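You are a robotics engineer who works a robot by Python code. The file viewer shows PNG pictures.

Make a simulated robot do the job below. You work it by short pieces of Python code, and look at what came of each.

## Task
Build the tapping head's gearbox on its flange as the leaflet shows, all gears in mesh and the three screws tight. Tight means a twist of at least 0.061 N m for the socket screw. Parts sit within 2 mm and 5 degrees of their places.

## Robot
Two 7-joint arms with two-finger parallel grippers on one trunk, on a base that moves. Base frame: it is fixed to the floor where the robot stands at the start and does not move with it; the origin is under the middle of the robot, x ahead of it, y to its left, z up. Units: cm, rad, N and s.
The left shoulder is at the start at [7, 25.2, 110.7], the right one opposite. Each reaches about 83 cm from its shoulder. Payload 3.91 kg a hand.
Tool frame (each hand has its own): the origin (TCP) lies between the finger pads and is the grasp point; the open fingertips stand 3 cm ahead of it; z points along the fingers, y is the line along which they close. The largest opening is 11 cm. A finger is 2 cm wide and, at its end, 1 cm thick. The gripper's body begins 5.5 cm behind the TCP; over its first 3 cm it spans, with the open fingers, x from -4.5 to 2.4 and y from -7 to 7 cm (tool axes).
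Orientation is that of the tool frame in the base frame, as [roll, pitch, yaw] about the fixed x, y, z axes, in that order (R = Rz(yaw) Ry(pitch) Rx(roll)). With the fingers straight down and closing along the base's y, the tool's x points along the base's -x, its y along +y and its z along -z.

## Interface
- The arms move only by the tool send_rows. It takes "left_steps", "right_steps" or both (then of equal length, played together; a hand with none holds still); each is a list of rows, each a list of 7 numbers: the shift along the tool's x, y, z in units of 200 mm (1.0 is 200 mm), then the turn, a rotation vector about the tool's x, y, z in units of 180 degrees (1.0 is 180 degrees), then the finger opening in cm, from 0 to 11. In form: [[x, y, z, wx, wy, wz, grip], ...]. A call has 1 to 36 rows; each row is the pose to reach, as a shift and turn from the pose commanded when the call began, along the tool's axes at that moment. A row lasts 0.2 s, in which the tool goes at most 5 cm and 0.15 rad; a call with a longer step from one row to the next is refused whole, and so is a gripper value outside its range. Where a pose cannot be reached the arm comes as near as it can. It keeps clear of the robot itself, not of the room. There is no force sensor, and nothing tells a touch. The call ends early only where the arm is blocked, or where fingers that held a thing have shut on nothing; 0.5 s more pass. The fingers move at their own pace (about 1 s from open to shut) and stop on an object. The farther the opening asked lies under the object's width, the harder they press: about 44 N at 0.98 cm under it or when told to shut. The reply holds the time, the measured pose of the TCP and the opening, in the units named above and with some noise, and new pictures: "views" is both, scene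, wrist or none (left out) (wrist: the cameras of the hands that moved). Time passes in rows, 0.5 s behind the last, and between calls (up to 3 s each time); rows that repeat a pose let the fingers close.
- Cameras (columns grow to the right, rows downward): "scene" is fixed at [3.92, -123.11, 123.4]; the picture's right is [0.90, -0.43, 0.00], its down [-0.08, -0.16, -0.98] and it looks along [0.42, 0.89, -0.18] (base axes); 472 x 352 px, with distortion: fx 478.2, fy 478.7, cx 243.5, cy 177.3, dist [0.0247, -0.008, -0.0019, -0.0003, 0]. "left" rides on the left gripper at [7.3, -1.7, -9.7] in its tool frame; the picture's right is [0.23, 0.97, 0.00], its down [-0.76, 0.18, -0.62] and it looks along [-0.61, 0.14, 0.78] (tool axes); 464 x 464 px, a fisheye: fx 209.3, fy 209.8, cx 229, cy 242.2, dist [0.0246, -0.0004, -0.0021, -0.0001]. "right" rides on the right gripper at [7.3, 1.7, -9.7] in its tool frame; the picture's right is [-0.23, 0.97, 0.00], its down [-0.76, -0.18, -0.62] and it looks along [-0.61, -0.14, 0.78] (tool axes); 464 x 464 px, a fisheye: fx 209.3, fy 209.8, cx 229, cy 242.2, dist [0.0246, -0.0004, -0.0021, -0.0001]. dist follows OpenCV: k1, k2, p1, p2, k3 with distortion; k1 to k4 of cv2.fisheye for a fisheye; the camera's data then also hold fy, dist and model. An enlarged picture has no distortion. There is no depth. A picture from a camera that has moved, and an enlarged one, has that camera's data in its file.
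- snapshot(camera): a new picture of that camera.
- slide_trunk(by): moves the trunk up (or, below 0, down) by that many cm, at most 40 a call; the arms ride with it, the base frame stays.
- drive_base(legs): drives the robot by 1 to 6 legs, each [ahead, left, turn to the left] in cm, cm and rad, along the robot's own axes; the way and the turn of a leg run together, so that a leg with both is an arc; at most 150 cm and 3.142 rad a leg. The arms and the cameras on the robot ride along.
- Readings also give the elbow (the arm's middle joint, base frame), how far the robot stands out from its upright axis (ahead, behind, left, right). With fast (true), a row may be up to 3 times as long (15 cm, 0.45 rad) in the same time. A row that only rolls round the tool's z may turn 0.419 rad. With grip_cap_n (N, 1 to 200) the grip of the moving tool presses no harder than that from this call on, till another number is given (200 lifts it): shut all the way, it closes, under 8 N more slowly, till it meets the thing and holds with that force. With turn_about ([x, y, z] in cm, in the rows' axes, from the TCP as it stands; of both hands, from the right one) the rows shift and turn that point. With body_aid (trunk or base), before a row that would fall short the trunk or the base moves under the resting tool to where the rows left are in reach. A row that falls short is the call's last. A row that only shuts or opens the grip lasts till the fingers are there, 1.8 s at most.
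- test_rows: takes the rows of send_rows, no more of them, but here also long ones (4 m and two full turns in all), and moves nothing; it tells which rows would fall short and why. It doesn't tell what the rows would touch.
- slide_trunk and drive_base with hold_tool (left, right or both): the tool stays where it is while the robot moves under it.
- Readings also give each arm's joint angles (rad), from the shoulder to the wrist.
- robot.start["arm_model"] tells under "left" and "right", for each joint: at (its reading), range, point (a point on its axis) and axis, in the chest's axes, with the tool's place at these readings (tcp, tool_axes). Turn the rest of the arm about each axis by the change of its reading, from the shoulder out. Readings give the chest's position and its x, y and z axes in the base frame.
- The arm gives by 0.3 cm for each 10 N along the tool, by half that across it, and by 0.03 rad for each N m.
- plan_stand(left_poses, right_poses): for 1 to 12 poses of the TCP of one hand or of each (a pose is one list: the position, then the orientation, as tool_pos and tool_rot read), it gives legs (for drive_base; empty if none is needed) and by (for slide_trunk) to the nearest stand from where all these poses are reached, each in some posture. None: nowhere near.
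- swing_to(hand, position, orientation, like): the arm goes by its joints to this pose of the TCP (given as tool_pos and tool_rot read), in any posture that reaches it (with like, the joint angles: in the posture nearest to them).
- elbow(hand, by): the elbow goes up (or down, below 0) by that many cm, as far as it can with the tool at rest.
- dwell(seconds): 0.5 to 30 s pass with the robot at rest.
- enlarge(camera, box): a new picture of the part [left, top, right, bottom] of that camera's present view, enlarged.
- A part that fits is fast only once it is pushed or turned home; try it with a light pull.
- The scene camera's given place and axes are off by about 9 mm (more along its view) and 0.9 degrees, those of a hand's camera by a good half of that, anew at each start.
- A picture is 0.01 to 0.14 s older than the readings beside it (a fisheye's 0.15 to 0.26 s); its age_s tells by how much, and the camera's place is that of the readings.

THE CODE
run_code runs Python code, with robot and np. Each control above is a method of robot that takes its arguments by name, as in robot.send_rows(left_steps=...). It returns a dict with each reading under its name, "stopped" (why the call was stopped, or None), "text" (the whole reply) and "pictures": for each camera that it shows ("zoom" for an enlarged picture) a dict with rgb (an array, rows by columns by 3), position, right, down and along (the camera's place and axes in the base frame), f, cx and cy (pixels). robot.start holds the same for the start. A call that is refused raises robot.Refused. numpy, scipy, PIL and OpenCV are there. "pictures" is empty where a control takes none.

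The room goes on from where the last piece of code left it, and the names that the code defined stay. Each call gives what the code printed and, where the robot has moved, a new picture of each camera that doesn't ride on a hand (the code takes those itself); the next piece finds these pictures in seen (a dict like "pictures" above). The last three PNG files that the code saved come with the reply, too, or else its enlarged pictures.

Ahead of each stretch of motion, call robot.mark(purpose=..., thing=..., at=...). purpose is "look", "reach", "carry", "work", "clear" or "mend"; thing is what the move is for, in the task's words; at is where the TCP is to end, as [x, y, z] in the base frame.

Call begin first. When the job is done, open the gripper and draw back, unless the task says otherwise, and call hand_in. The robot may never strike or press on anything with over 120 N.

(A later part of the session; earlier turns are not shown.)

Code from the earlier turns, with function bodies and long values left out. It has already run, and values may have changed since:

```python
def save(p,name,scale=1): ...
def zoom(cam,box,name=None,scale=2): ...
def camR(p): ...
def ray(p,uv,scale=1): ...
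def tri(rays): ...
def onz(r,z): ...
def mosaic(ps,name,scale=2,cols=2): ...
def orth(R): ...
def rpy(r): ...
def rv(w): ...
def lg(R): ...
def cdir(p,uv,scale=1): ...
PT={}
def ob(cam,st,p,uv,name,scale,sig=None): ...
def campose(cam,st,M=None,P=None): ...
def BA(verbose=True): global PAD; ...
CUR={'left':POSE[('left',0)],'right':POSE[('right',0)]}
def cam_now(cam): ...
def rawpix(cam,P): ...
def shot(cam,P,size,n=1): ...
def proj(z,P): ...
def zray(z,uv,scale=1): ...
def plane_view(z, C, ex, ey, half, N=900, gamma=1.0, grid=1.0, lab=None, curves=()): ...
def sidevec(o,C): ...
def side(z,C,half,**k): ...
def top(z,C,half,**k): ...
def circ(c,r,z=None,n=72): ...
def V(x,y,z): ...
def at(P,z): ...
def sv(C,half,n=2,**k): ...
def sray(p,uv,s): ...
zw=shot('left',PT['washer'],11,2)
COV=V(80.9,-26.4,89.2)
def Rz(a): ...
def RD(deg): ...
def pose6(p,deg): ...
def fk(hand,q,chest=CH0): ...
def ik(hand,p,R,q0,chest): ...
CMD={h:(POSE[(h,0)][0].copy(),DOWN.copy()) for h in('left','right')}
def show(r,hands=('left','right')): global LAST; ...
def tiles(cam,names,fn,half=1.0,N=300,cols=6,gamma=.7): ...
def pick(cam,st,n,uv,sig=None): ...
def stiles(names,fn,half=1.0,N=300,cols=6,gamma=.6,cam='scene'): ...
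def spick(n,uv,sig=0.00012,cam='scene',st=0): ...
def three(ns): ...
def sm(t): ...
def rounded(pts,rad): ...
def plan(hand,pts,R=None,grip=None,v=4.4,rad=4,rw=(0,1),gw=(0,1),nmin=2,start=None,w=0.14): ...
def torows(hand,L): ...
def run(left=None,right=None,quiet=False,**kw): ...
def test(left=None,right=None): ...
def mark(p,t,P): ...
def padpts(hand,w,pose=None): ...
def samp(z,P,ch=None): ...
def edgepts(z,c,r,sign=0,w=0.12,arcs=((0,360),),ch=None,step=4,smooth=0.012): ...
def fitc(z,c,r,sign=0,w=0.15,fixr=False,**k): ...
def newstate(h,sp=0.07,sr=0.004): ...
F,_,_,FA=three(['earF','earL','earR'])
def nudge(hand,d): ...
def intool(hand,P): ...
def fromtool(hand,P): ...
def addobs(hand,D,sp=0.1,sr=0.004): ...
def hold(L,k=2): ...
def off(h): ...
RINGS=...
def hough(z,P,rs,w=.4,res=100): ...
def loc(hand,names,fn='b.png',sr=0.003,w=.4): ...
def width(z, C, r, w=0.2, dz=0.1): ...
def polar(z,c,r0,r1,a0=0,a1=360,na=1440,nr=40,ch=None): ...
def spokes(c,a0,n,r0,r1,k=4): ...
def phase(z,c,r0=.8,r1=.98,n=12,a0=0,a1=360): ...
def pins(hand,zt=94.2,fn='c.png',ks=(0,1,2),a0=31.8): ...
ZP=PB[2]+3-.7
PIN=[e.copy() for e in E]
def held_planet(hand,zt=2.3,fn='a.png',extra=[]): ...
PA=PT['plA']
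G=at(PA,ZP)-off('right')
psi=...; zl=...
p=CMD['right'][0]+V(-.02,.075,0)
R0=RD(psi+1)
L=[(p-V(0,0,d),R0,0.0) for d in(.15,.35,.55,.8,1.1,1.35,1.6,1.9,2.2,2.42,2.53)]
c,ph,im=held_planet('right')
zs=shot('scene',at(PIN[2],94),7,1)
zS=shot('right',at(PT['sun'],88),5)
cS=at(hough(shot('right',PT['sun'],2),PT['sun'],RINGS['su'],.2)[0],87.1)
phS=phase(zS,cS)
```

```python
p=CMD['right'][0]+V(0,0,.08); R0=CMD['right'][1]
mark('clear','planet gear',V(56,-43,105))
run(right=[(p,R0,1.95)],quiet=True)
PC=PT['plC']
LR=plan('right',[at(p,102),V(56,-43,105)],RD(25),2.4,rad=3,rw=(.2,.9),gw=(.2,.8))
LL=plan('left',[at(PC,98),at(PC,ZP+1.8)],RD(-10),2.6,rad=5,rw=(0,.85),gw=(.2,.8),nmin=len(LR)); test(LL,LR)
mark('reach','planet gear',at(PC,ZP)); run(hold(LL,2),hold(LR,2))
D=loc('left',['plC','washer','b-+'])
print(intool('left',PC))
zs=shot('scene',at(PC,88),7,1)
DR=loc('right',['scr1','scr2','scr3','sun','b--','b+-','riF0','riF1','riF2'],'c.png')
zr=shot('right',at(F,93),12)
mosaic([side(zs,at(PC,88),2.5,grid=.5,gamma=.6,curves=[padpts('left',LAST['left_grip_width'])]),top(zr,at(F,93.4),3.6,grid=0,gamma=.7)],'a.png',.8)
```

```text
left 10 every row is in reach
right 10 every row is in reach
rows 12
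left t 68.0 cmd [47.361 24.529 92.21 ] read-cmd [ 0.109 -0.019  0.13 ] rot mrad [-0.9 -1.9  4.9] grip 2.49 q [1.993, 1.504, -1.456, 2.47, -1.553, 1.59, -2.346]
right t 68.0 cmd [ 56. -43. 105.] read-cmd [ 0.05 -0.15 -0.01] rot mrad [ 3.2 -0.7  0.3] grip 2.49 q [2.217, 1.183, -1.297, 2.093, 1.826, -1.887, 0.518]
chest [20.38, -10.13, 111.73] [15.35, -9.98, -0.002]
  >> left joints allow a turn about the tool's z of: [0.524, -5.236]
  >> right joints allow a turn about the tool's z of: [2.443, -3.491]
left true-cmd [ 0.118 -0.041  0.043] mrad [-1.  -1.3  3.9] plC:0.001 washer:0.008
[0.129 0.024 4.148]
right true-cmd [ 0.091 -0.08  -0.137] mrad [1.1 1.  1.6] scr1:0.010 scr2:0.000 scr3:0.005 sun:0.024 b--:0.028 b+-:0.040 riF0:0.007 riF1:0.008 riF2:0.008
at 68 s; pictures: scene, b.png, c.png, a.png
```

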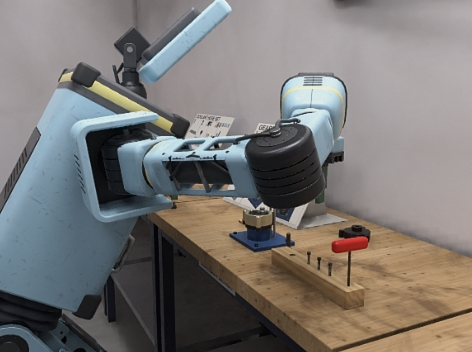

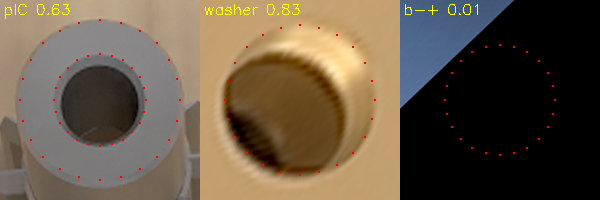

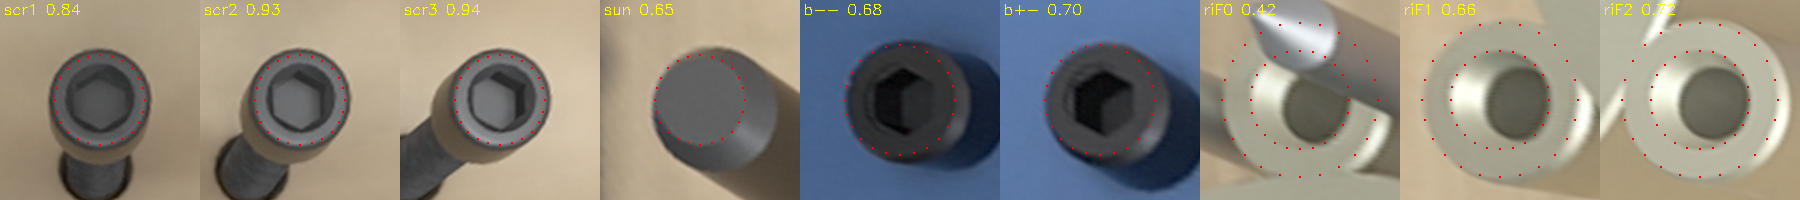

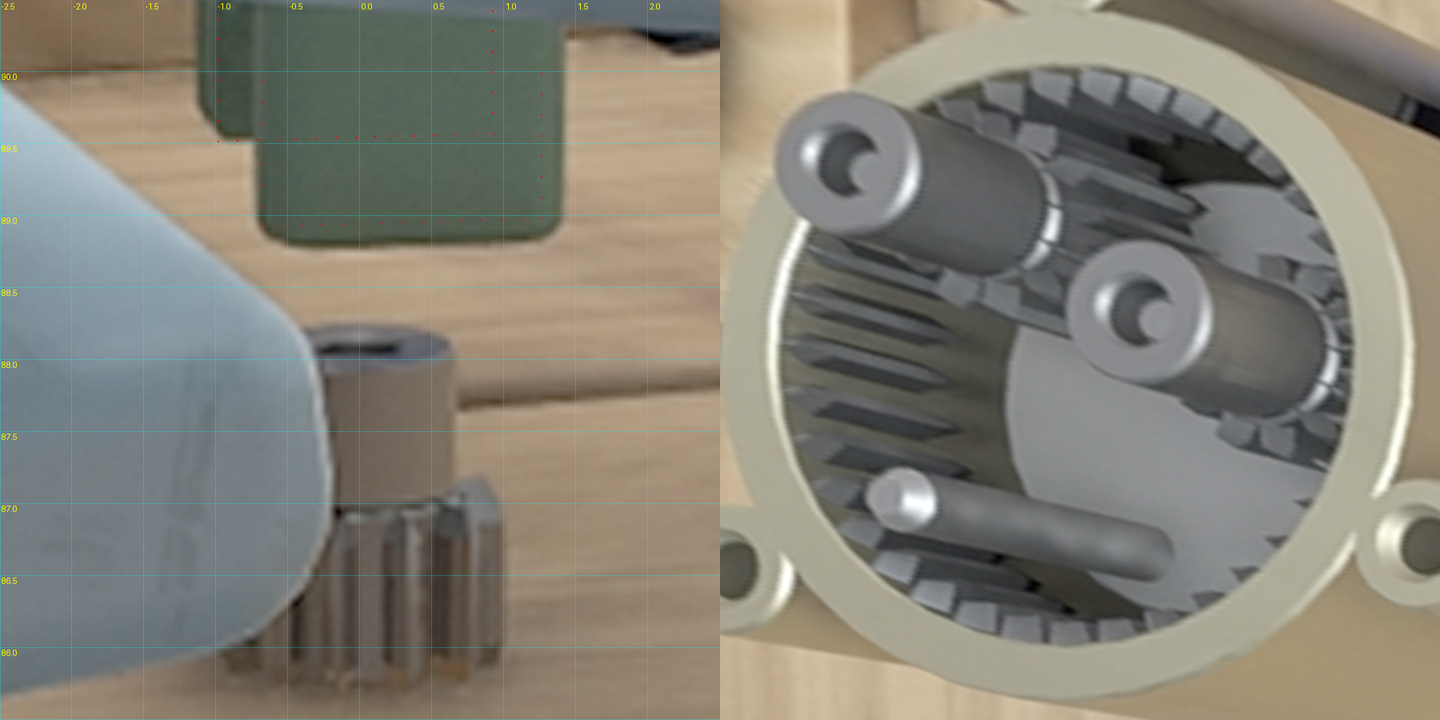

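```python
addobs('right',[d for d in DR if not d[0].startswith('riF')])
zkey=shot('right',at(PT['keyhole'],96),13); zcov=shot('right',at(COV,88),12)
E1=pins('right',ks=(1,),fn=None); print('scene pin',width(shot('scene',PIN[1],4),at(PIN[1],93.75),.3,w=.1))
G=at(PC,ZP)-off('left'); R0=RD(-10)
L=plan('left',[G],R0,2.1,v=1.0); L+=[(G,R0,0.0)]
mark('reach','planet gear',G); run(left=L)
if LAST['left_grip_width']>.9:
    c,ph,im=held_planet('left'); it=intool('left',c)
    psi=-12.5; R1=RD(psi); T=at(PIN[1],94.2+.5+2.22)-R1@it+V(-.15,.03,.05)
    L=plan('left',[at(G,101),at(T,101),T],R1,rad=[6,1.5],rw=(.2,.8)); test(left=L)
    mark('carry','planet gear',T-V(0,0,2.5)); run(left=hold(L,2))
    D=loc('left',['b--','b-+','riF0','riF1','riF2','sun','washer'])
    c,ph,im=held_planet('left'); print(c-PIN[1])
    DR=loc('right',['scr1','scr2','scr3','sun','b--','b+-','riF0','riF2'],None)
    zs=shot('scene',at(PIN[1],95),7,1); zl=shot('right',at(PIN[1],95),6)
    mosaic([im,side(zs,at(PIN[1],95),2,N=700,grid=.5,gamma=.6),side(zl,at(PIN[1],95),2,N=700,grid=.5,gamma=.6)],'a.png',.9,3)
```

```text
pin 1 [-1.69   0.528  3.296] 0.72
scene pin (np.float64(0.019), np.float64(0.359))
rows 3
left t 69.3 cmd [47.243 24.57  90.367] read-cmd [-0.023  0.07   0.133] rot mrad [-0.9 -1.9  4.9] grip 1.24 q [1.948, 1.517, -1.484, 2.477, -1.613, 1.545, -2.349]
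chest [20.38, -10.11, 111.73] [15.35, -9.98, -0.002]
  >> left joints allow a turn about the tool's z of: [0.524, -5.236]
planet top [47.381 24.526 88.067] in tool [-0.143 -0.019  2.3  ] 0.69 phase 5.0
left 18 every row is in reach
rows 20
left t 73.4 cmd [ 54.945 -17.175  99.27 ] read-cmd [ 0.025 -0.205 -0.14 ] rot mrad [ 1.6 -0.3  5.6] grip 1.24 q [2.234, 0.044, -1.504, 1.705, -1.408, 1.623, -1.681]
chest [20.37, -10.12, 111.78] [15.35, -9.98, -0.002]
  >> left joints allow a turn about the tool's z of: [1.222, -4.887]
left true-cmd [-0.01  -0.038 -0.211] mrad [ 1.9 -0.7  3.6] b--:0.010 b-+:0.018 riF1:0.004 riF2:0.011 sun:0.025 washer:0.010
planet top [ 55.076 -17.255  96.759] in tool [-0.146 -0.016  2.3  ] 0.72 phase 17.5
[-0.155 -0.001  2.559]
right true-cmd [ 0.112 -0.032 -0.119] mrad [1.2 0.7 1.6] scr1:0.012 scr2:0.002 scr3:0.006 sun:0.033 b--:0.023 b+-:0.042 riF0:0.002 riF2:0.009
at 73 s; pictures: scene, b.png, a.png
```

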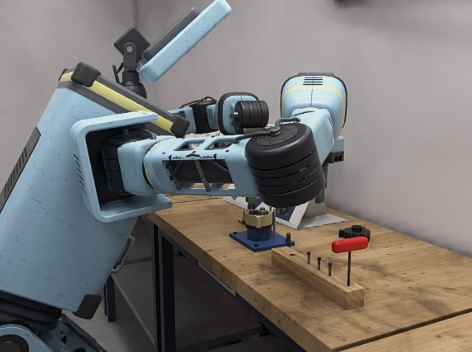

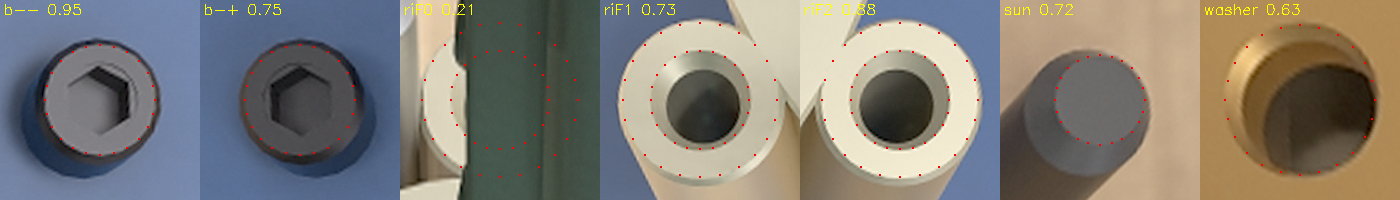

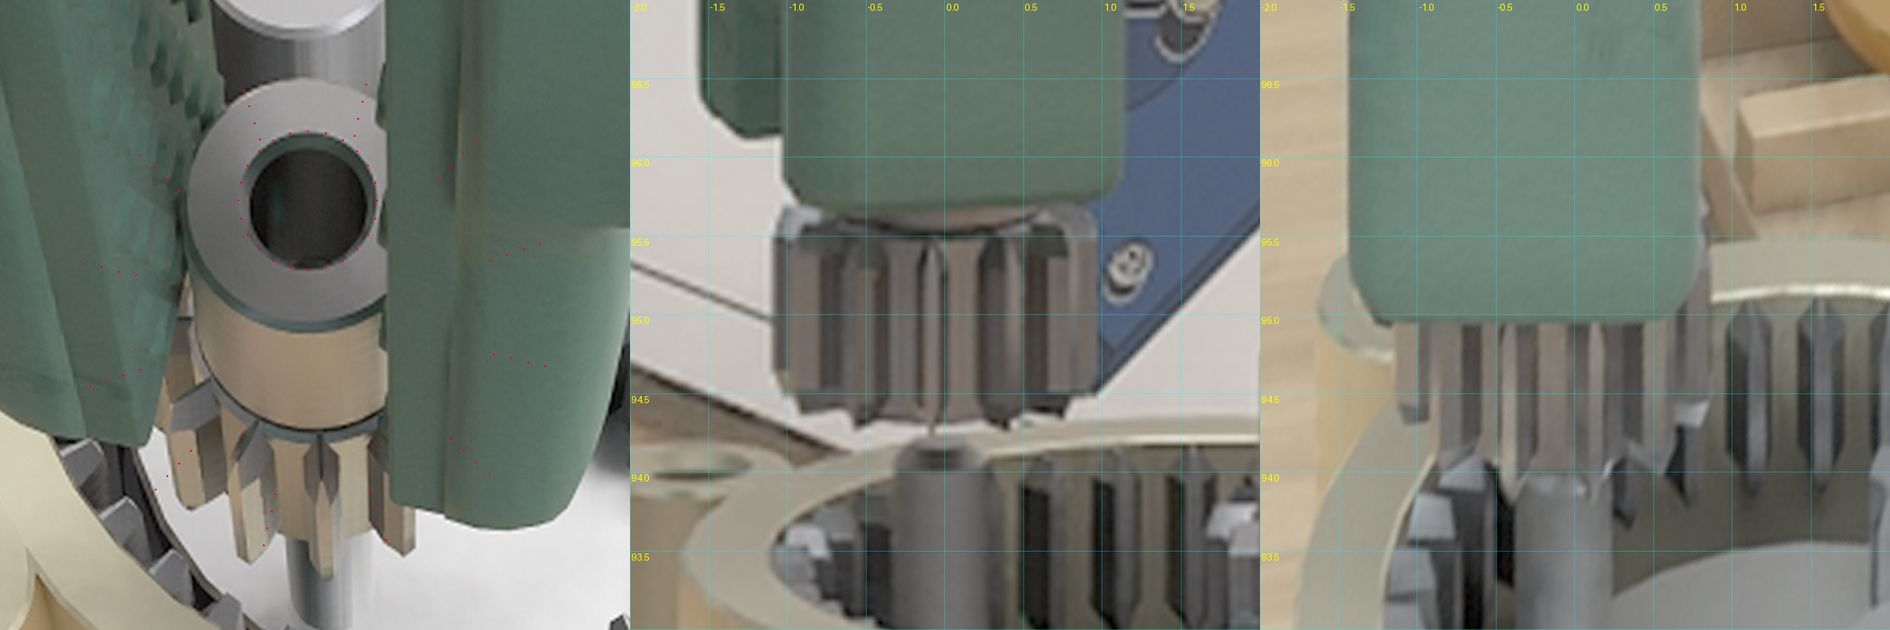

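```python
p=CMD['left'][0]+V(.055,0,0); R0=RD(psi-.3)
L=[(p-V(0,0,d),R0,0.0) for d in(.1,.25,.45,.7,1.0,1.25,1.5,1.8,2.1,2.3,2.42)]
mark('carry','planet gear',L[-1][0]); run(left=hold(L,2))
D=loc('left',['b--','b-+','riF1','riF2','sun','washer'],None)
c,ph,im=held_planet('left'); print(c-PIN[1])
zs=shot('scene',at(F,94),9,1)
mosaic([im,side(zs,at(F,94),3,N=700,grid=.5,gamma=.6)],'a.png',.9,2)
```

```text
rows 13
left t 76.1 cmd [ 55.    -17.175  96.85 ] read-cmd [ 0.16   0.045 -0.02 ] rot mrad [3.2 2.4 1.8] grip 1.24 q [2.197, 0.047, -1.536, 1.714, -1.447, 1.595, -1.689]
chest [20.35, -10.1, 111.78] [15.35, -9.98, -0.002]
  >> left joints allow a turn about the tool's z of: [1.222, -4.887]
left true-cmd [ 0.108 -0.037 -0.08 ] mrad [2.3 1.4 0.9] b--:0.011 b-+:0.011 riF1:0.005 riF2:0.013 sun:0.019 washer:0.015
planet top [ 55.246 -17.255  94.47 ] in tool [-0.149 -0.017  2.3  ] 0.67 phase 1.75
[ 0.016 -0.001  0.27 ]
at 76 s; pictures: scene, a.png
```

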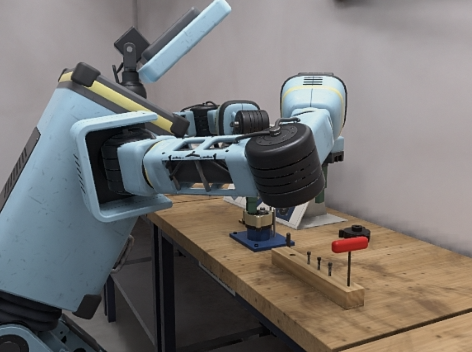

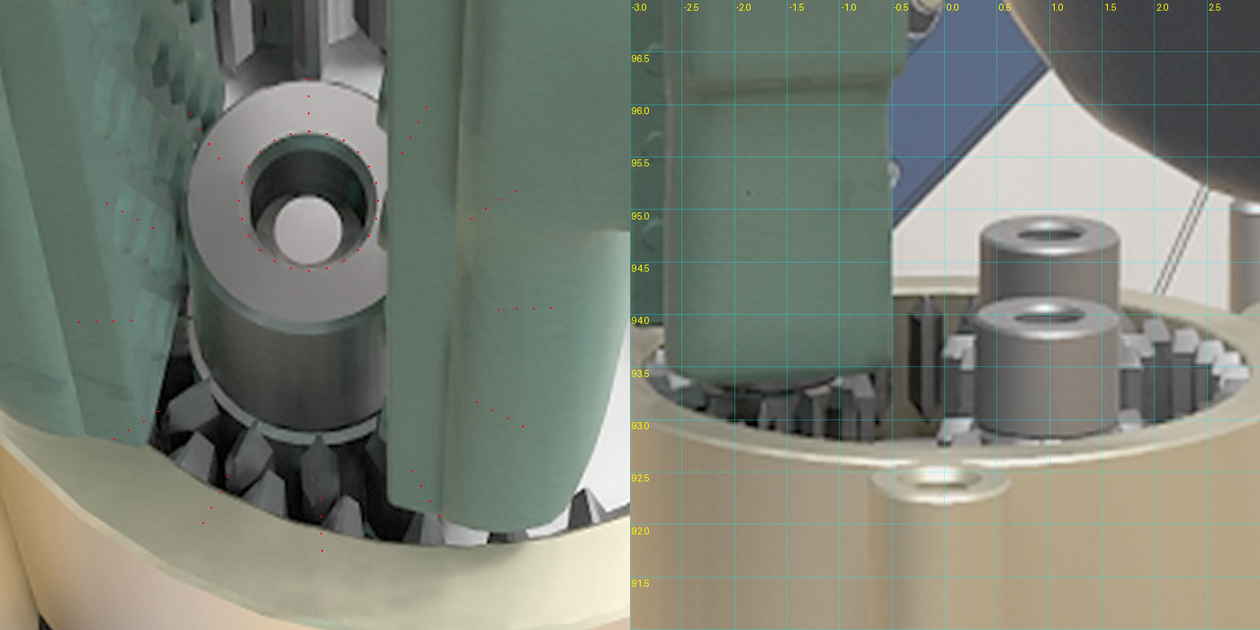

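```python
p=CMD['left'][0]+V(-.02,0,.08); R0=CMD['left'][1]
mark('clear','planet gear',V(55,7,103))
run(left=[(p,R0,1.95)],quiet=True)
SU=PT['sun']; ZS=SU[2]+3-1.8
LL=plan('left',[at(p,101),V(55,7,103)],RD(-25),3.0,rad=2.5,rw=(.2,.9),gw=(.2,.8))
LR=plan('right',[at(SU,101),at(SU,ZS+2.8)],RD(20),2.4,rad=3,rw=(0,.85),nmin=len(LL)+3); test(LL,LR)
mark('reach','sun gear',at(SU,ZS)); run(hold(LL,2),hold(LR,2))
D=loc('right',['sun','b--','b-+','riF2','scr1','scr2'])
print(intool('right',SU))
zs=shot('scene',at(SU,91),7,1)
DL=loc('left',['b++','b-+','washer','riF0','riF1','riF2'],'c.png')
zl=shot('left',at(F,93),9)
mosaic([side(zs,at(SU,91),2.5,grid=.5,gamma=.6,curves=[padpts('right',LAST['right_grip_width'])]),top(zl,at(F,93.4),3.6,grid=0,gamma=.7)],'a.png',.8)
```

```text
left 10 every row is in reach
right 13 every row is in reach
rows 15
left t 80.0 cmd [ 55.   7. 103.] read-cmd [ 0.25 -0.12  0.29] rot mrad [ 4.2 -1.9  5.7] grip 3.01 q [2.257, 0.77, -1.386, 2.149, -1.297, 1.759, -2.154]
right t 80.0 cmd [ 58.998 -29.216  94.881] read-cmd [ 0.192 -0.114 -0.001] rot mrad [-0.1  2.1  0.5] grip 2.49 q [2.061, 0.813, -1.447, 2.079, 1.613, -1.672, 0.915]
chest [20.38, -10.06, 111.58] [15.35, -9.98, -0.002]
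  >> left joints allow a turn about the tool's z of: [0.873, -5.411]
  >> right joints allow a turn about the tool's z of: [2.094, -3.84]
right true-cmd [ 0.082 -0.054 -0.132] mrad [-0.5 -0.5  0.9] sun:0.009 b--:0.014 b-+:0.015 riF2:0.006 scr1:0.037 scr2:0.037
[0.06  0.082 3.868]
left true-cmd [ 0.25  -0.013  0.117] mrad [ 3.8 -1.2  2.3] b++:0.032 b-+:0.044 washer:0.011 riF0:0.016 riF1:0.015 riF2:0.005
at 80 s; pictures: scene, b.png, c.png, a.png
```

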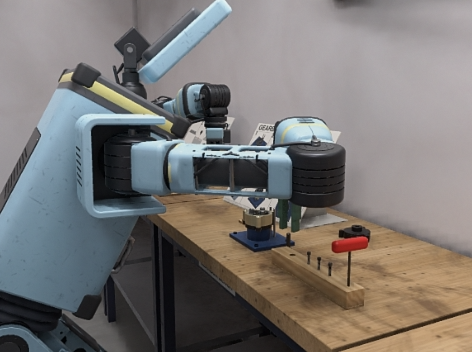

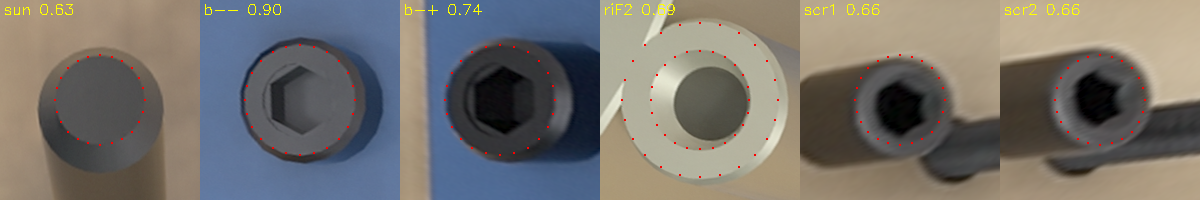

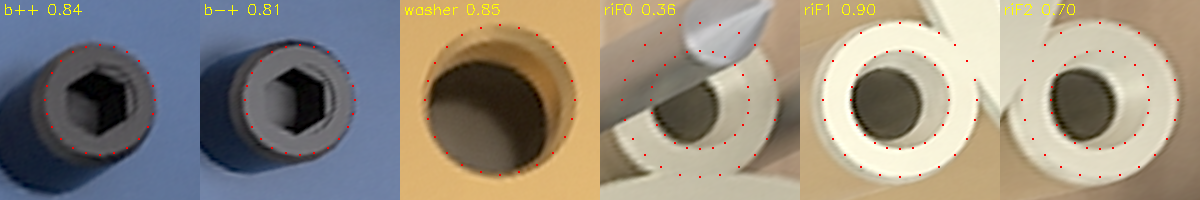

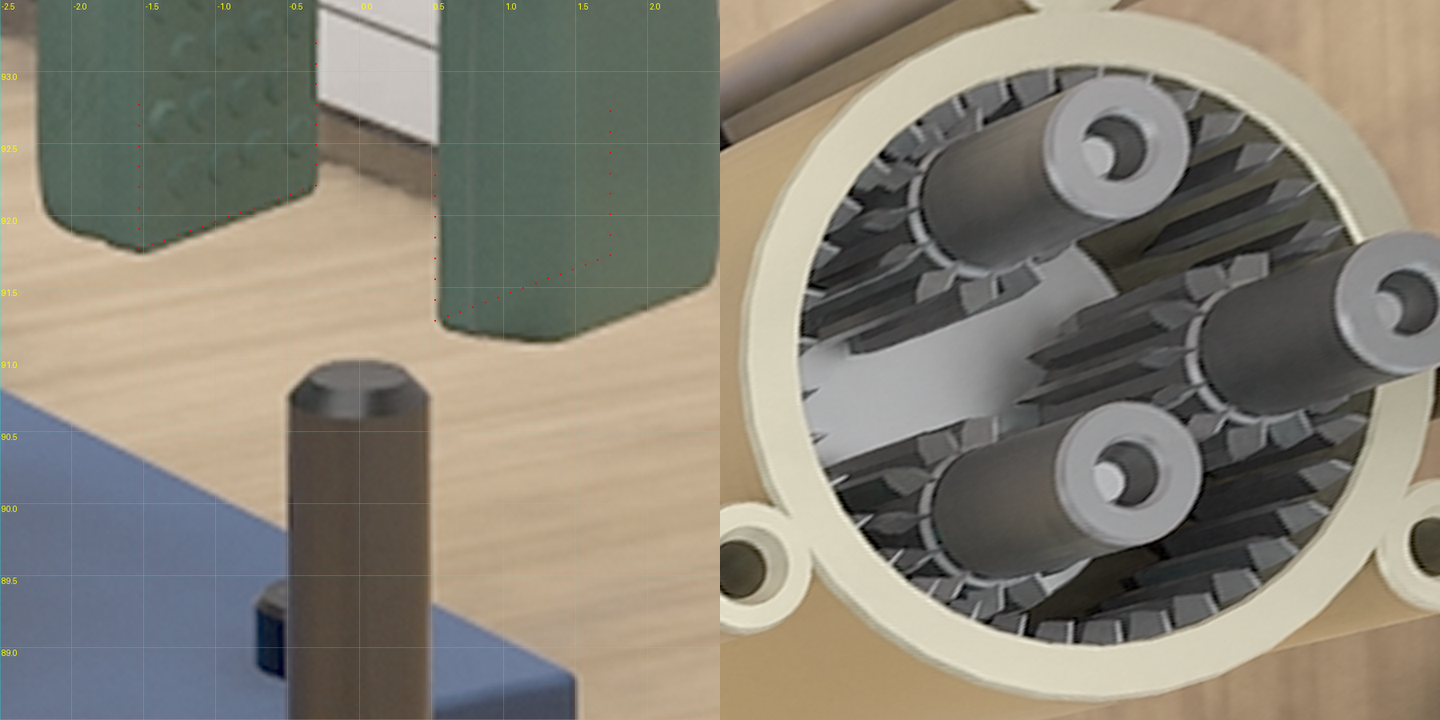

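```python
def hubs(hand,ks=(0,1,2),zt=94.43,fn=None):
    E=[];ims=[]
    for k in ks:
        P=at(PIN[k],zt); z=shot(hand,P-V(0,0,.5),4); c,sc=hough(z,P,RINGS['pl'],.3); E.append(c); cg=c-V(0,0,1.02)
        print('hub',k,c-F,round(sc,2)); ims.append(top(z,cg,1.4,N=600,grid=0,gamma=.6,curves=[spokes(cg,1.8,12,.7,1.2,6)]))
    if fn: mosaic(ims,fn,1,3)
    return E
HL=hubs('left',fn='c.png'); print(three(HL))
G=at(SU,ZS)-off('right'); R0=RD(20)
L=plan('right',[G],R0,1.8,v=1.2); L+=[(G,R0,0.0)]
mark('reach','sun gear',G); run(right=L)
def held_top(hand,zt,rs,w=.4):
    P=fromtool(hand,V(0,0,zt)); z=shot(hand,P,2*max(rs)+2); c,sc=hough(z,P,rs,w); print('top',c,'in tool',intool(hand,c),round(sc,2)); return c
if LAST['right_grip_width']>.6:
    c=held_top('right',1.2,(.36,)); it=intool('right',c)
    psi=5.8; R1=RD(psi); T=at(F,94.95+4.97)-R1@it+V(-.02,.03,0)
    L=plan('right',[at(G,103),at(T,103),T],R1,rad=[3,1.5],v=3.2,rw=(.2,.8)); test(right=L)
    mark('carry','sun gear',T-V(0,0,2.7)); run(right=hold(L,2))
    D=loc('right',['b--','b-+','riF0','riF1','riF2'])
    c=held_top('right',1.2,(.36,)); print(c-F)
    HR=hubs('right'); print(three(HR))
    DL=loc('left',['b++','b-+','washer','riF0','riF1','riF2'],None)
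    zs=shot('scene',at(F,95),8,1); zl=shot('left',at(F,95),7); zr=shot('right',at(F,95),8); cg=c-V(0,0,3.78)
    mosaic([top(zr,cg,2.5,N=700,grid=0,gamma=.6,curves=[spokes(cg,17.1,12,1.05,1.35)]),side(zs,at(F,95),2.6,N=700,grid=.5,gamma=.6),side(zl,at(F,95),2.6,N=700,grid=.5,gamma=.6)],'a.png',.9,3)
```

```text
hub 0 [1.577 0.964 3.526] 0.68
hub 1 [-1.541  0.85   3.526] 0.78
hub 2 [ 0.09  -1.814  3.526] 0.53
(array([ 56.816, -18.075,  94.43 ]), array([1.812, 1.797, 1.815]), array([ 32.139, 151.758, -88.482]), np.float64(31.805056947795677))
rows 5
right t 81.6 cmd [ 58.916 -29.162  92.213] read-cmd [ 0.024  0.122 -0.013] rot mrad [1.8 2.8 0.5] grip 0.86 q [2.04, 0.813, -1.499, 2.089, 1.567, -1.621, 0.922]
chest [20.38, -10.05, 111.39] [15.35, -9.98, -0.002]
  >> right joints allow a turn about the tool's z of: [2.094, -3.84]
top [ 58.897 -29.15   91.013] in tool [0.014 0.018 1.2  ] 0.46
right 11 every row is in reach
rows 13
right t 84.3 cmd [ 56.77  -18.061 101.12 ] read-cmd [-0.08   0.011 -0.05 ] rot mrad [1.5 1.2 4.4] grip 0.86 q [2.206, 0.487, -1.415, 1.995, 1.765, -1.716, 1.424]
chest [20.33, -10.06, 111.71] [15.35, -9.98, -0.002]
  >> right joints allow a turn about the tool's z of: [1.571, -4.363]
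right true-cmd [-0.104 -0.021  0.006] mrad [ 2.8 -0.3  2. ] b--:0.019 b-+:0.018 riF1:0.002 riF2:0.005
top [ 56.648 -18.062  99.926] in tool [0.017 0.019 1.2  ] 0.47
[-0.126  0.013  9.022]
hub 0 [1.64  1.192 3.526] 0.12
hub 1 [-1.539  0.846  3.526] 0.79
hub 2 [ 0.097 -1.811  3.526] 0.94
(array([ 56.84 , -17.999,  94.43 ]), array([1.93 , 1.781, 1.887]), array([ 35.351, 154.355, -89.05 ]), np.float64(33.553702624486405))
left true-cmd [ 0.249 -0.02   0.111] mrad [ 3.7 -1.7  2.7] b++:0.039 b-+:0.044 washer:0.011 riF0:0.015 riF1:0.012 riF2:0.007
at 84 s; pictures: scene, c.png, b.png, a.png
```

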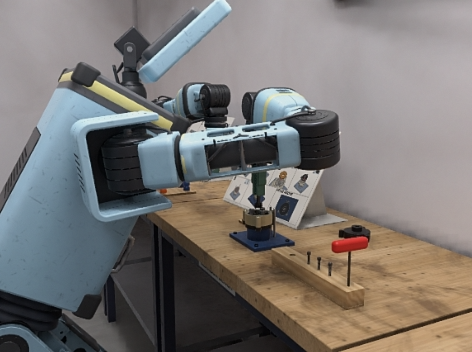

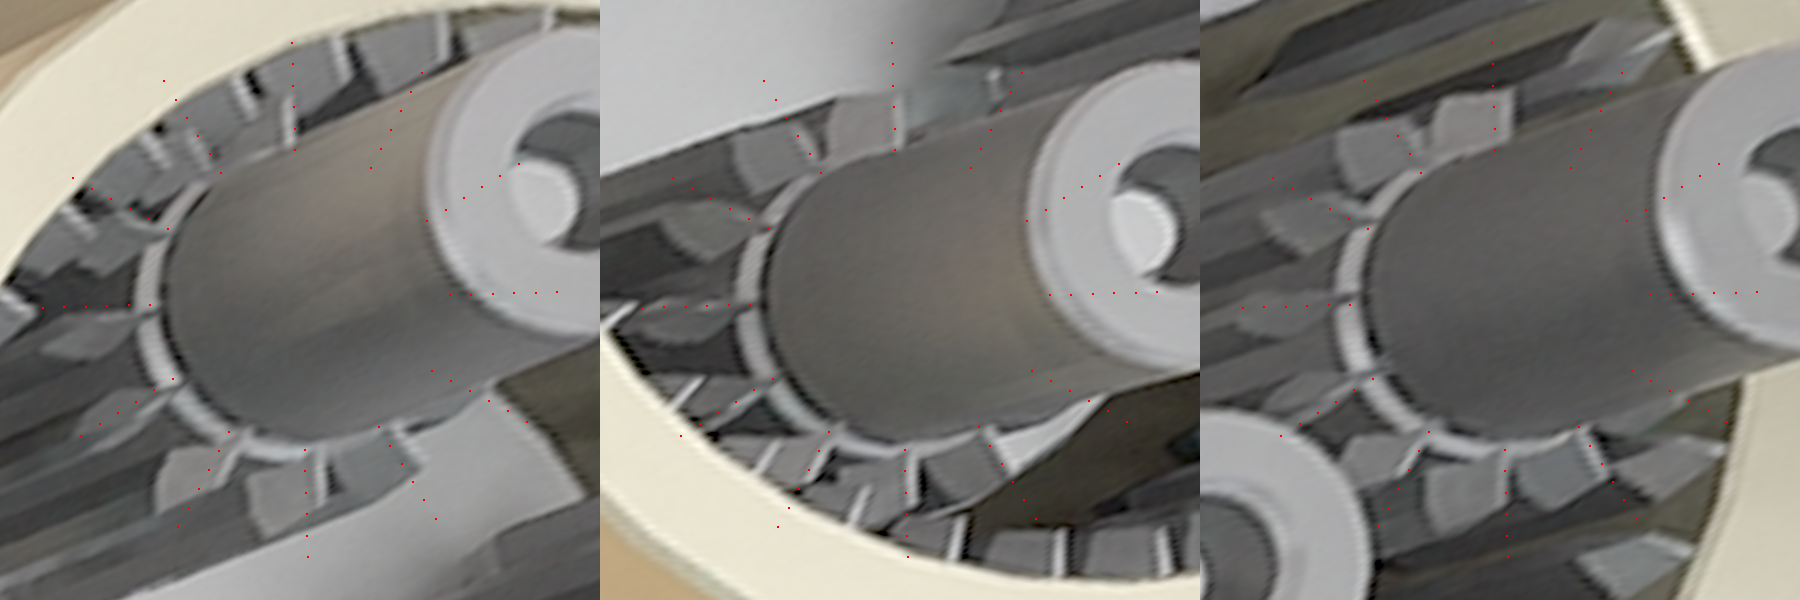

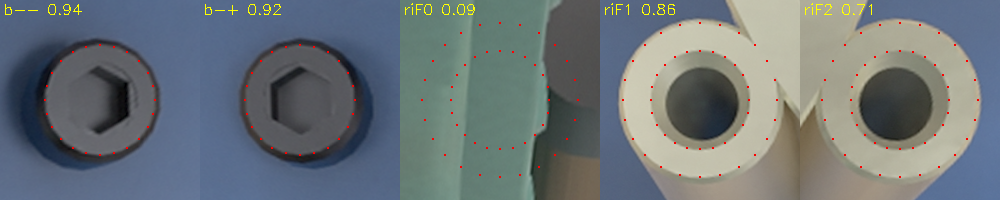

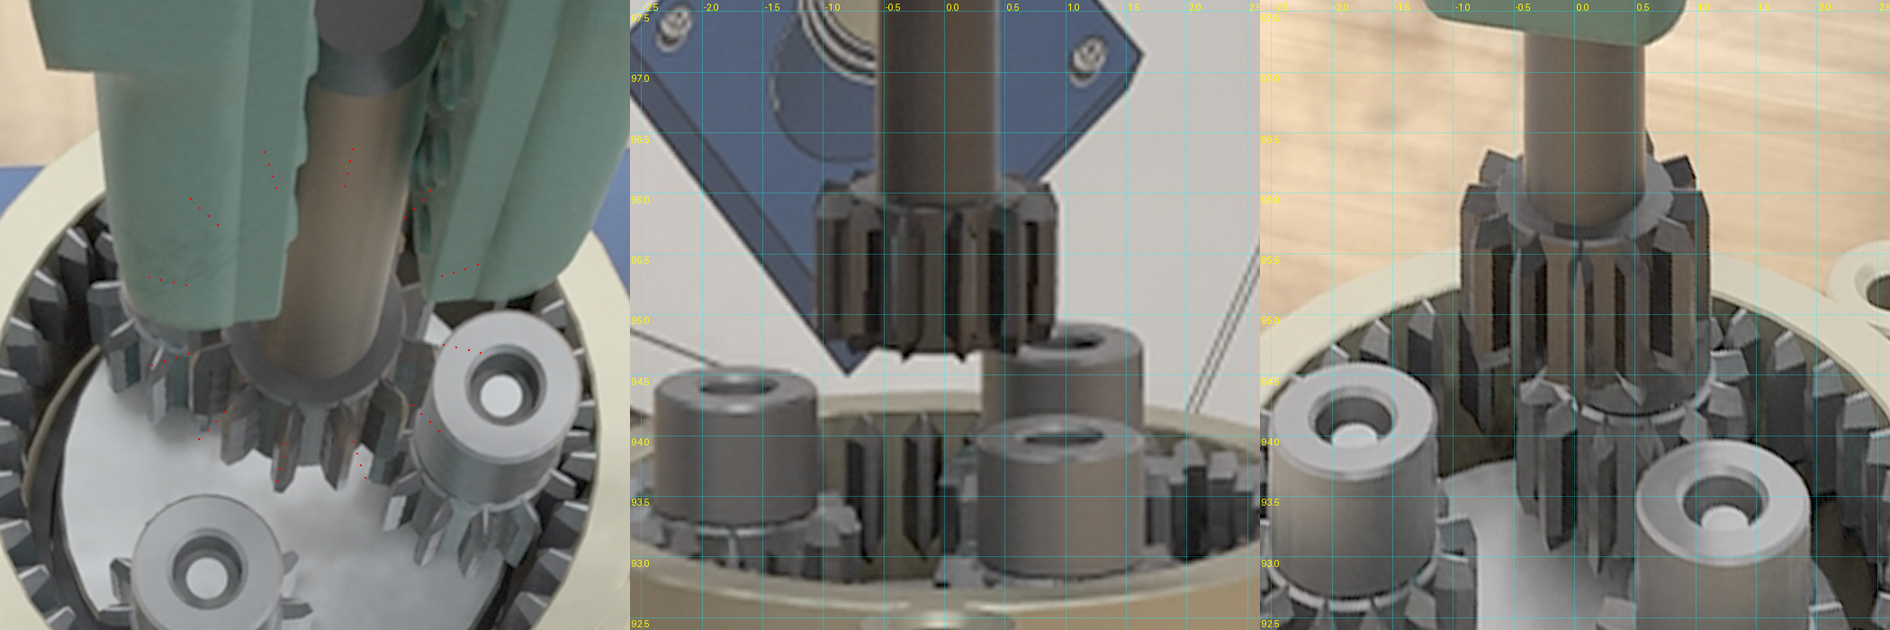

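```python
p=CMD['right'][0]+V(.145,-.02,0); R0=RD(psi-.4)
L=[(p-V(0,0,d),R0,0.0) for d in(.1,.2,.35,.6,.95,1.25,1.5,1.75,2.05,2.4,2.65,2.77)]
mark('carry','sun gear',L[-1][0]); run(right=hold(L,2))
D=loc('right',['b--','b-+','riF1','riF2'],None)
c=held_top('right',1.2,(.36,)); print(c-F)
zs=shot('scene',at(F,95),8,1); zl=shot('left',at(F,94),7); zr=shot('right',at(F,94),8); cg=c-V(0,0,3.78)
mosaic([top(zr,cg,3,N=700,grid=0,gamma=.6),side(zs,at(F,95),2.6,N=700,grid=.5,gamma=.6),side(zl,at(F,94),2.6,N=700,grid=.5,gamma=.6)],'a.png',.9,3)
```

```text
rows 14
right t 87.2 cmd [ 56.915 -18.081  98.35 ] read-cmd [ 0.105 -0.129  0.16 ] rot mrad [ 2.4  2.2 -2.7] grip 0.86 q [2.176, 0.494, -1.466, 2.007, 1.712, -1.669, 1.426]
chest [20.3, -10.05, 111.7] [15.35, -9.98, -0.002]
  >> right joints allow a turn about the tool's z of: [1.571, -4.363]
right true-cmd [ 0.03  -0.062  0.118] mrad [ 2.6 -0.1 -0.1] b--:0.023 b-+:0.016 riF1:0.004 riF2:0.003
top [ 56.928 -18.123  97.268] in tool [0.016 0.018 1.2  ] 0.48
[ 0.153 -0.048  6.364]
at 87 s; pictures: scene, a.png
```

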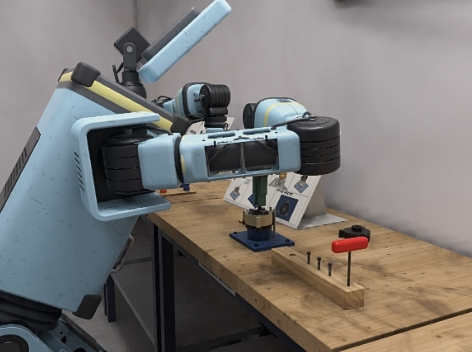

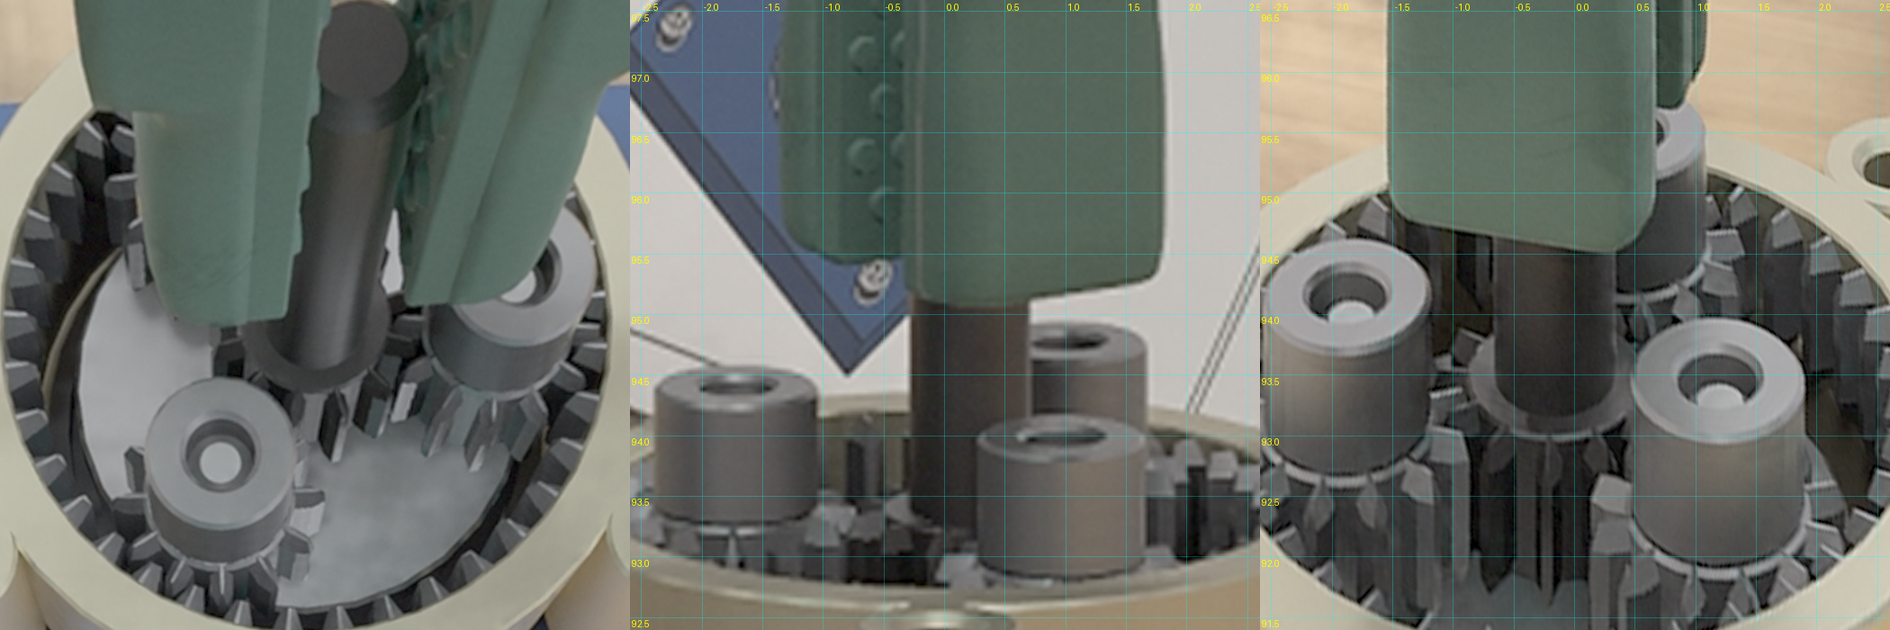

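```python
p=CMD['right'][0]+V(-.10,.04,.09); R0=CMD['right'][1]
mark('clear','sun gear',at(p,103))
run(right=[(p,R0,0.0),(p,R0,0.0),(p,R0,1.8)],quiet=True)
COV=V(81.45,-26.05,89.1); WA=PT['washer']; ZW=WA[2]+3-.42
LR=plan('right',[at(p,104),at(COV,102)],RD(28.5),4.4,rad=2.5,rw=(.2,.9),gw=(.2,.8))
LL=plan('left',[at(WA,98),at(WA,ZW+1.6)],RD(1.9),5.8,rad=3,rw=(0,.85),gw=(0,.7),nmin=len(LR)+3); test(LL,LR)
mark('reach','washer',at(WA,ZW)); run(hold(LL,2),hold(LR,2))
D=loc('left',['washer','b-+','b++','riF1','riF2'])
print(intool('left',WA))
zs=shot('scene',at(F,95),8,1); zw=shot('left',WA,7); zcov=shot('right',at(COV,87.9),11)
print('sun',width(zs,at(F,96.6),.49,w=.3),width(zs,at(F,95.3),.49,w=.3))
mosaic([top(zw,WA,3.5,N=700,grid=0,curves=[circ(WA,2.2)]),side(zs,at(F,95),2.6,N=700,grid=.5,gamma=.6),top(zcov,at(COV,87.9),5,N=700,gamma=.6)],'a.png',.9,3)
```

```text
left 14 every row is in reach
right 11 every row is in reach
rows 16
left t 91.4 cmd [63.314 -2.862 92.058] read-cmd [0.156 0.042 0.032] rot mrad [ 2.7 -3.9  3.4] grip 5.83 q [2.093, 0.438, -1.573, 1.782, -1.564, 1.574, -1.758]
right t 91.4 cmd [ 81.45 -26.05 102.  ] read-cmd [0.04 0.09 0.12] rot mrad [-1.2 -5.2  3.2] grip 4.42 q [2.217, 0.237, -1.473, 0.827, 1.576, -1.754, 0.094]
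chest [20.4, -9.97, 111.69] [15.35, -9.98, -0.002]
  >> left joints allow a turn about the tool's z of: [1.222, -4.712]
  >> right joints allow a turn about the tool's z of: [2.793, -2.967]
Traceback (most recent call last):
  File "code50", line 9, in <module>
    D=loc('left',['washer','b-+','b++','riF1','riF2'])
  File "code31", line 19, in loc
    rs=RINGS.get(n,RINGS.get(n[:2])); P=PT[n]; z=shot(hand,P,2*(max(rs)+w+.4))
                                                 ~~~~^^^^^^^^^^^^^^^^^^^^^^^^^
  File "code9", line 20, in shot
    z=dict(zoom(cam,box))
           ~~~~^^^^^^^^^
  File "code2", line 3, in zoom
    r=robot.enlarge(camera=cam,box=[float(b) for b in box]); z=r['pictures']['zoom']
Refused: the box must be [left, top, right, bottom]
at 91 s; pictures: scene, 607_zoom.png, 608_zoom.png, 609_zoom.png
```

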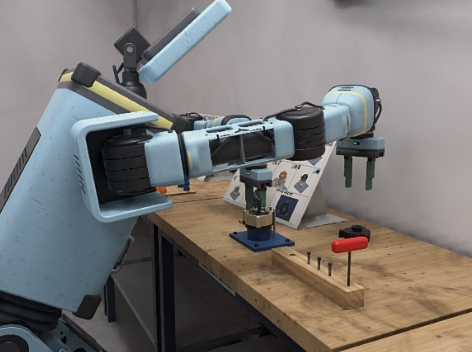

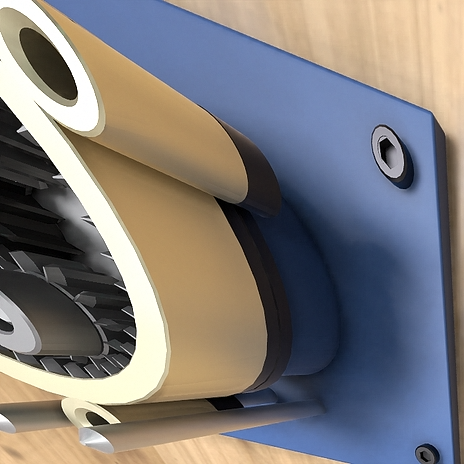

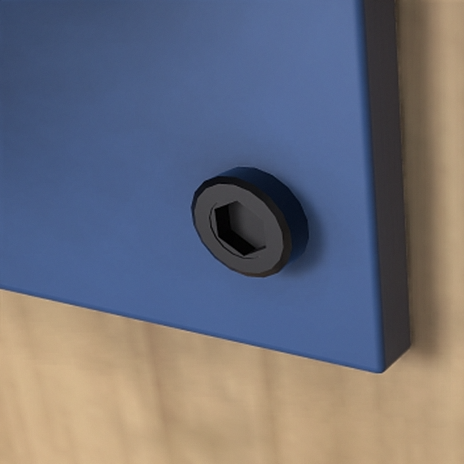

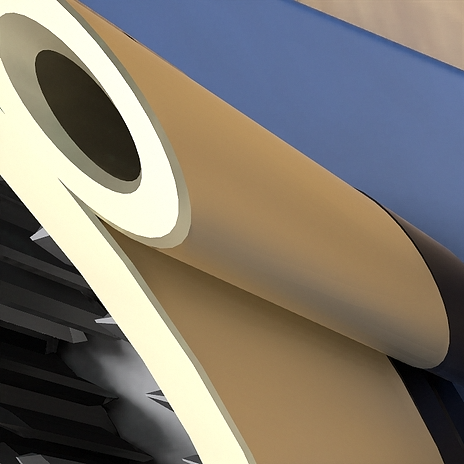

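```python
_loc=loc
def loc(hand,names,fn='b.png',**k):
    ok=[]
    for n in names:
        c,s=rawpix(hand,PT[n])
        if np.hypot(c[0]-229,c[1]-242)<215: ok.append(n)
    return _loc(hand,ok,fn,**k)
D=loc('left',['washer','b-+','b++','riF1','riF2'])
print(intool('left',WA))
zs=shot('scene',at(F,95),8,1); zw=shot('left',WA,7)
CUR['right']=(np.array(LAST['right_tool_pos'])*.6+.4*CMD['right'][0],rpy(LAST['right_tool_rot'])); zcov=shot('right',at(COV,87.9),11)
print('sun',width(zs,at(F,96.6),.49,w=.3),width(zs,at(F,95.3),.49,w=.3))
mosaic([top(zw,WA,3.5,N=700,grid=0,curves=[circ(WA,2.2)]),side(zs,at(F,95),2.6,N=700,grid=.5,gamma=.6,curves=[padpts('left',5.83)]),top(zcov,at(COV,87.9),5,N=700,gamma=.6)],'a.png',.9,3)
```

```text
left true-cmd [ 0.231  0.079 -0.092] mrad [ 1.3 -2.   1.9] washer:0.002 b++:0.002
[ 0.242 -0.076  4.087]
sun (np.float64(0.179), np.float64(0.471)) (np.float64(0.173), np.float64(0.458))
at 91 s; pictures: b.png, a.png
```

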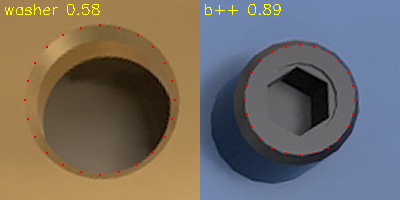

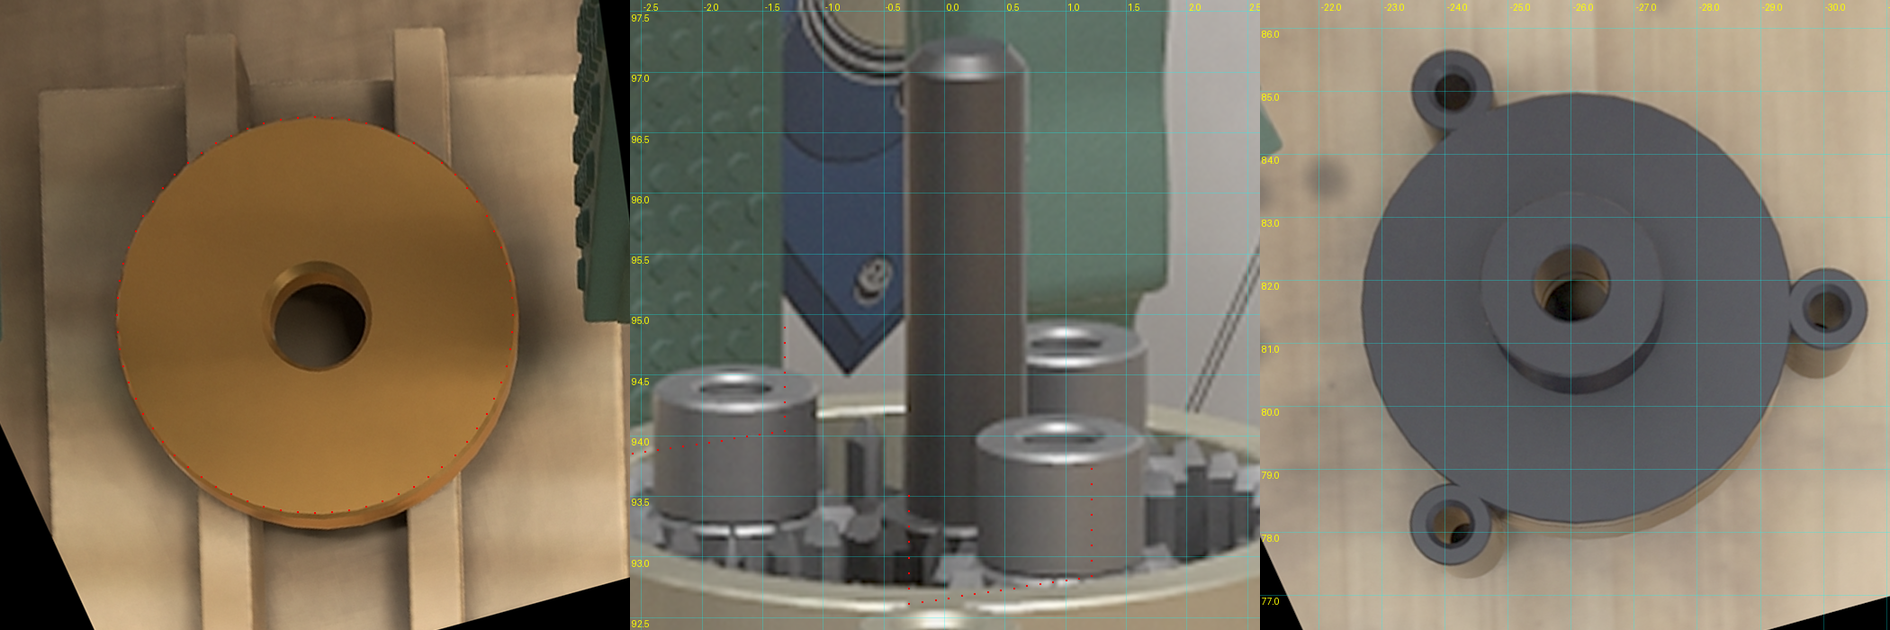

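```python
G=at(WA,WA[2]+3-.45)-off('left'); R0=RD(1.9)
L=plan('left',[G],R0,5.3,v=1.0); L+=[(G,R0,0.0)]
mark('reach','washer',G); run(left=L)
SUNF=at(F,97.17)+V(.16,-.07,0)
if LAST['left_grip_width']>3.9:
    c=held_top('left',2.6,(.6,)); it=intool('left',c)
    T=at(SUNF,97.17+.7+.4)-R0@it+V(-.08,.03,.1)
    L=plan('left',[at(G,103.5),at(T,103.5),T],rad=[5,1.8],v=3.5); test(left=L)
    mark('carry','washer',T-V(0,0,3.4)); run(left=hold(L,2))
    D=loc('left',['b--','b-+','riF1','riF2','scr1'])
    c=held_top('left',2.6,(.6,)); print(c-F)
    zs=shot('scene',at(F,97),8,1); zl=shot('left',c,7)
    print(fitc(zl,c,2.2,0,arcs=((-50,50),)))
    mosaic([top(zl,c,3,N=700,grid=0,gamma=.8,curves=[circ(c,.6),circ(c,2.2)]),side(zs,at(F,97),2.6,N=700,grid=.5,gamma=.6,curves=[padpts('left',LAST['left_grip_width']),circ(c,2.2)])],'a.png',1,2)
```

```text
rows 3
left t 93.3 cmd [63.083 -2.942 90.52 ] read-cmd [ 0.087 -0.018  0.03 ] rot mrad [ 4.7 -3.8  3.4] grip 4.35 q [2.066, 0.435, -1.59, 1.787, -1.593, 1.553, -1.749]
chest [20.41, -9.97, 111.69] [15.35, -9.98, -0.002]
  >> left joints allow a turn about the tool's z of: [1.222, -4.712]
top [63.203 -2.903 87.92 ] in tool [-0.121  0.035  2.6  ] 0.67
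left 13 every row is in reach
rows 15
left t 96.4 cmd [ 56.734 -18.154 100.97 ] read-cmd [ 0.036  0.124 -0.13 ] rot mrad [ 2.7 -3.9  3.4] grip 4.35 q [2.25, 0.014, -1.475, 1.606, -1.401, 1.665, -1.494]
chest [20.41, -9.97, 111.67] [15.35, -9.98, -0.002]
  >> left joints allow a turn about the tool's z of: [1.396, -4.712]
left true-cmd [ 0.055  0.12  -0.138] mrad [ 3.3 -3.4  1.9] b--:0.024 b-+:0.017 riF1:0.003 riF2:0.006
top [ 56.925 -17.994  98.232] in tool [-0.128  0.026  2.601] 0.65
[0.151 0.081 7.328]
(array([ 56.866, -18.017,  98.232]), 2.269, 0.0017, 25)
at 96 s; pictures: scene, b.png, a.png
```

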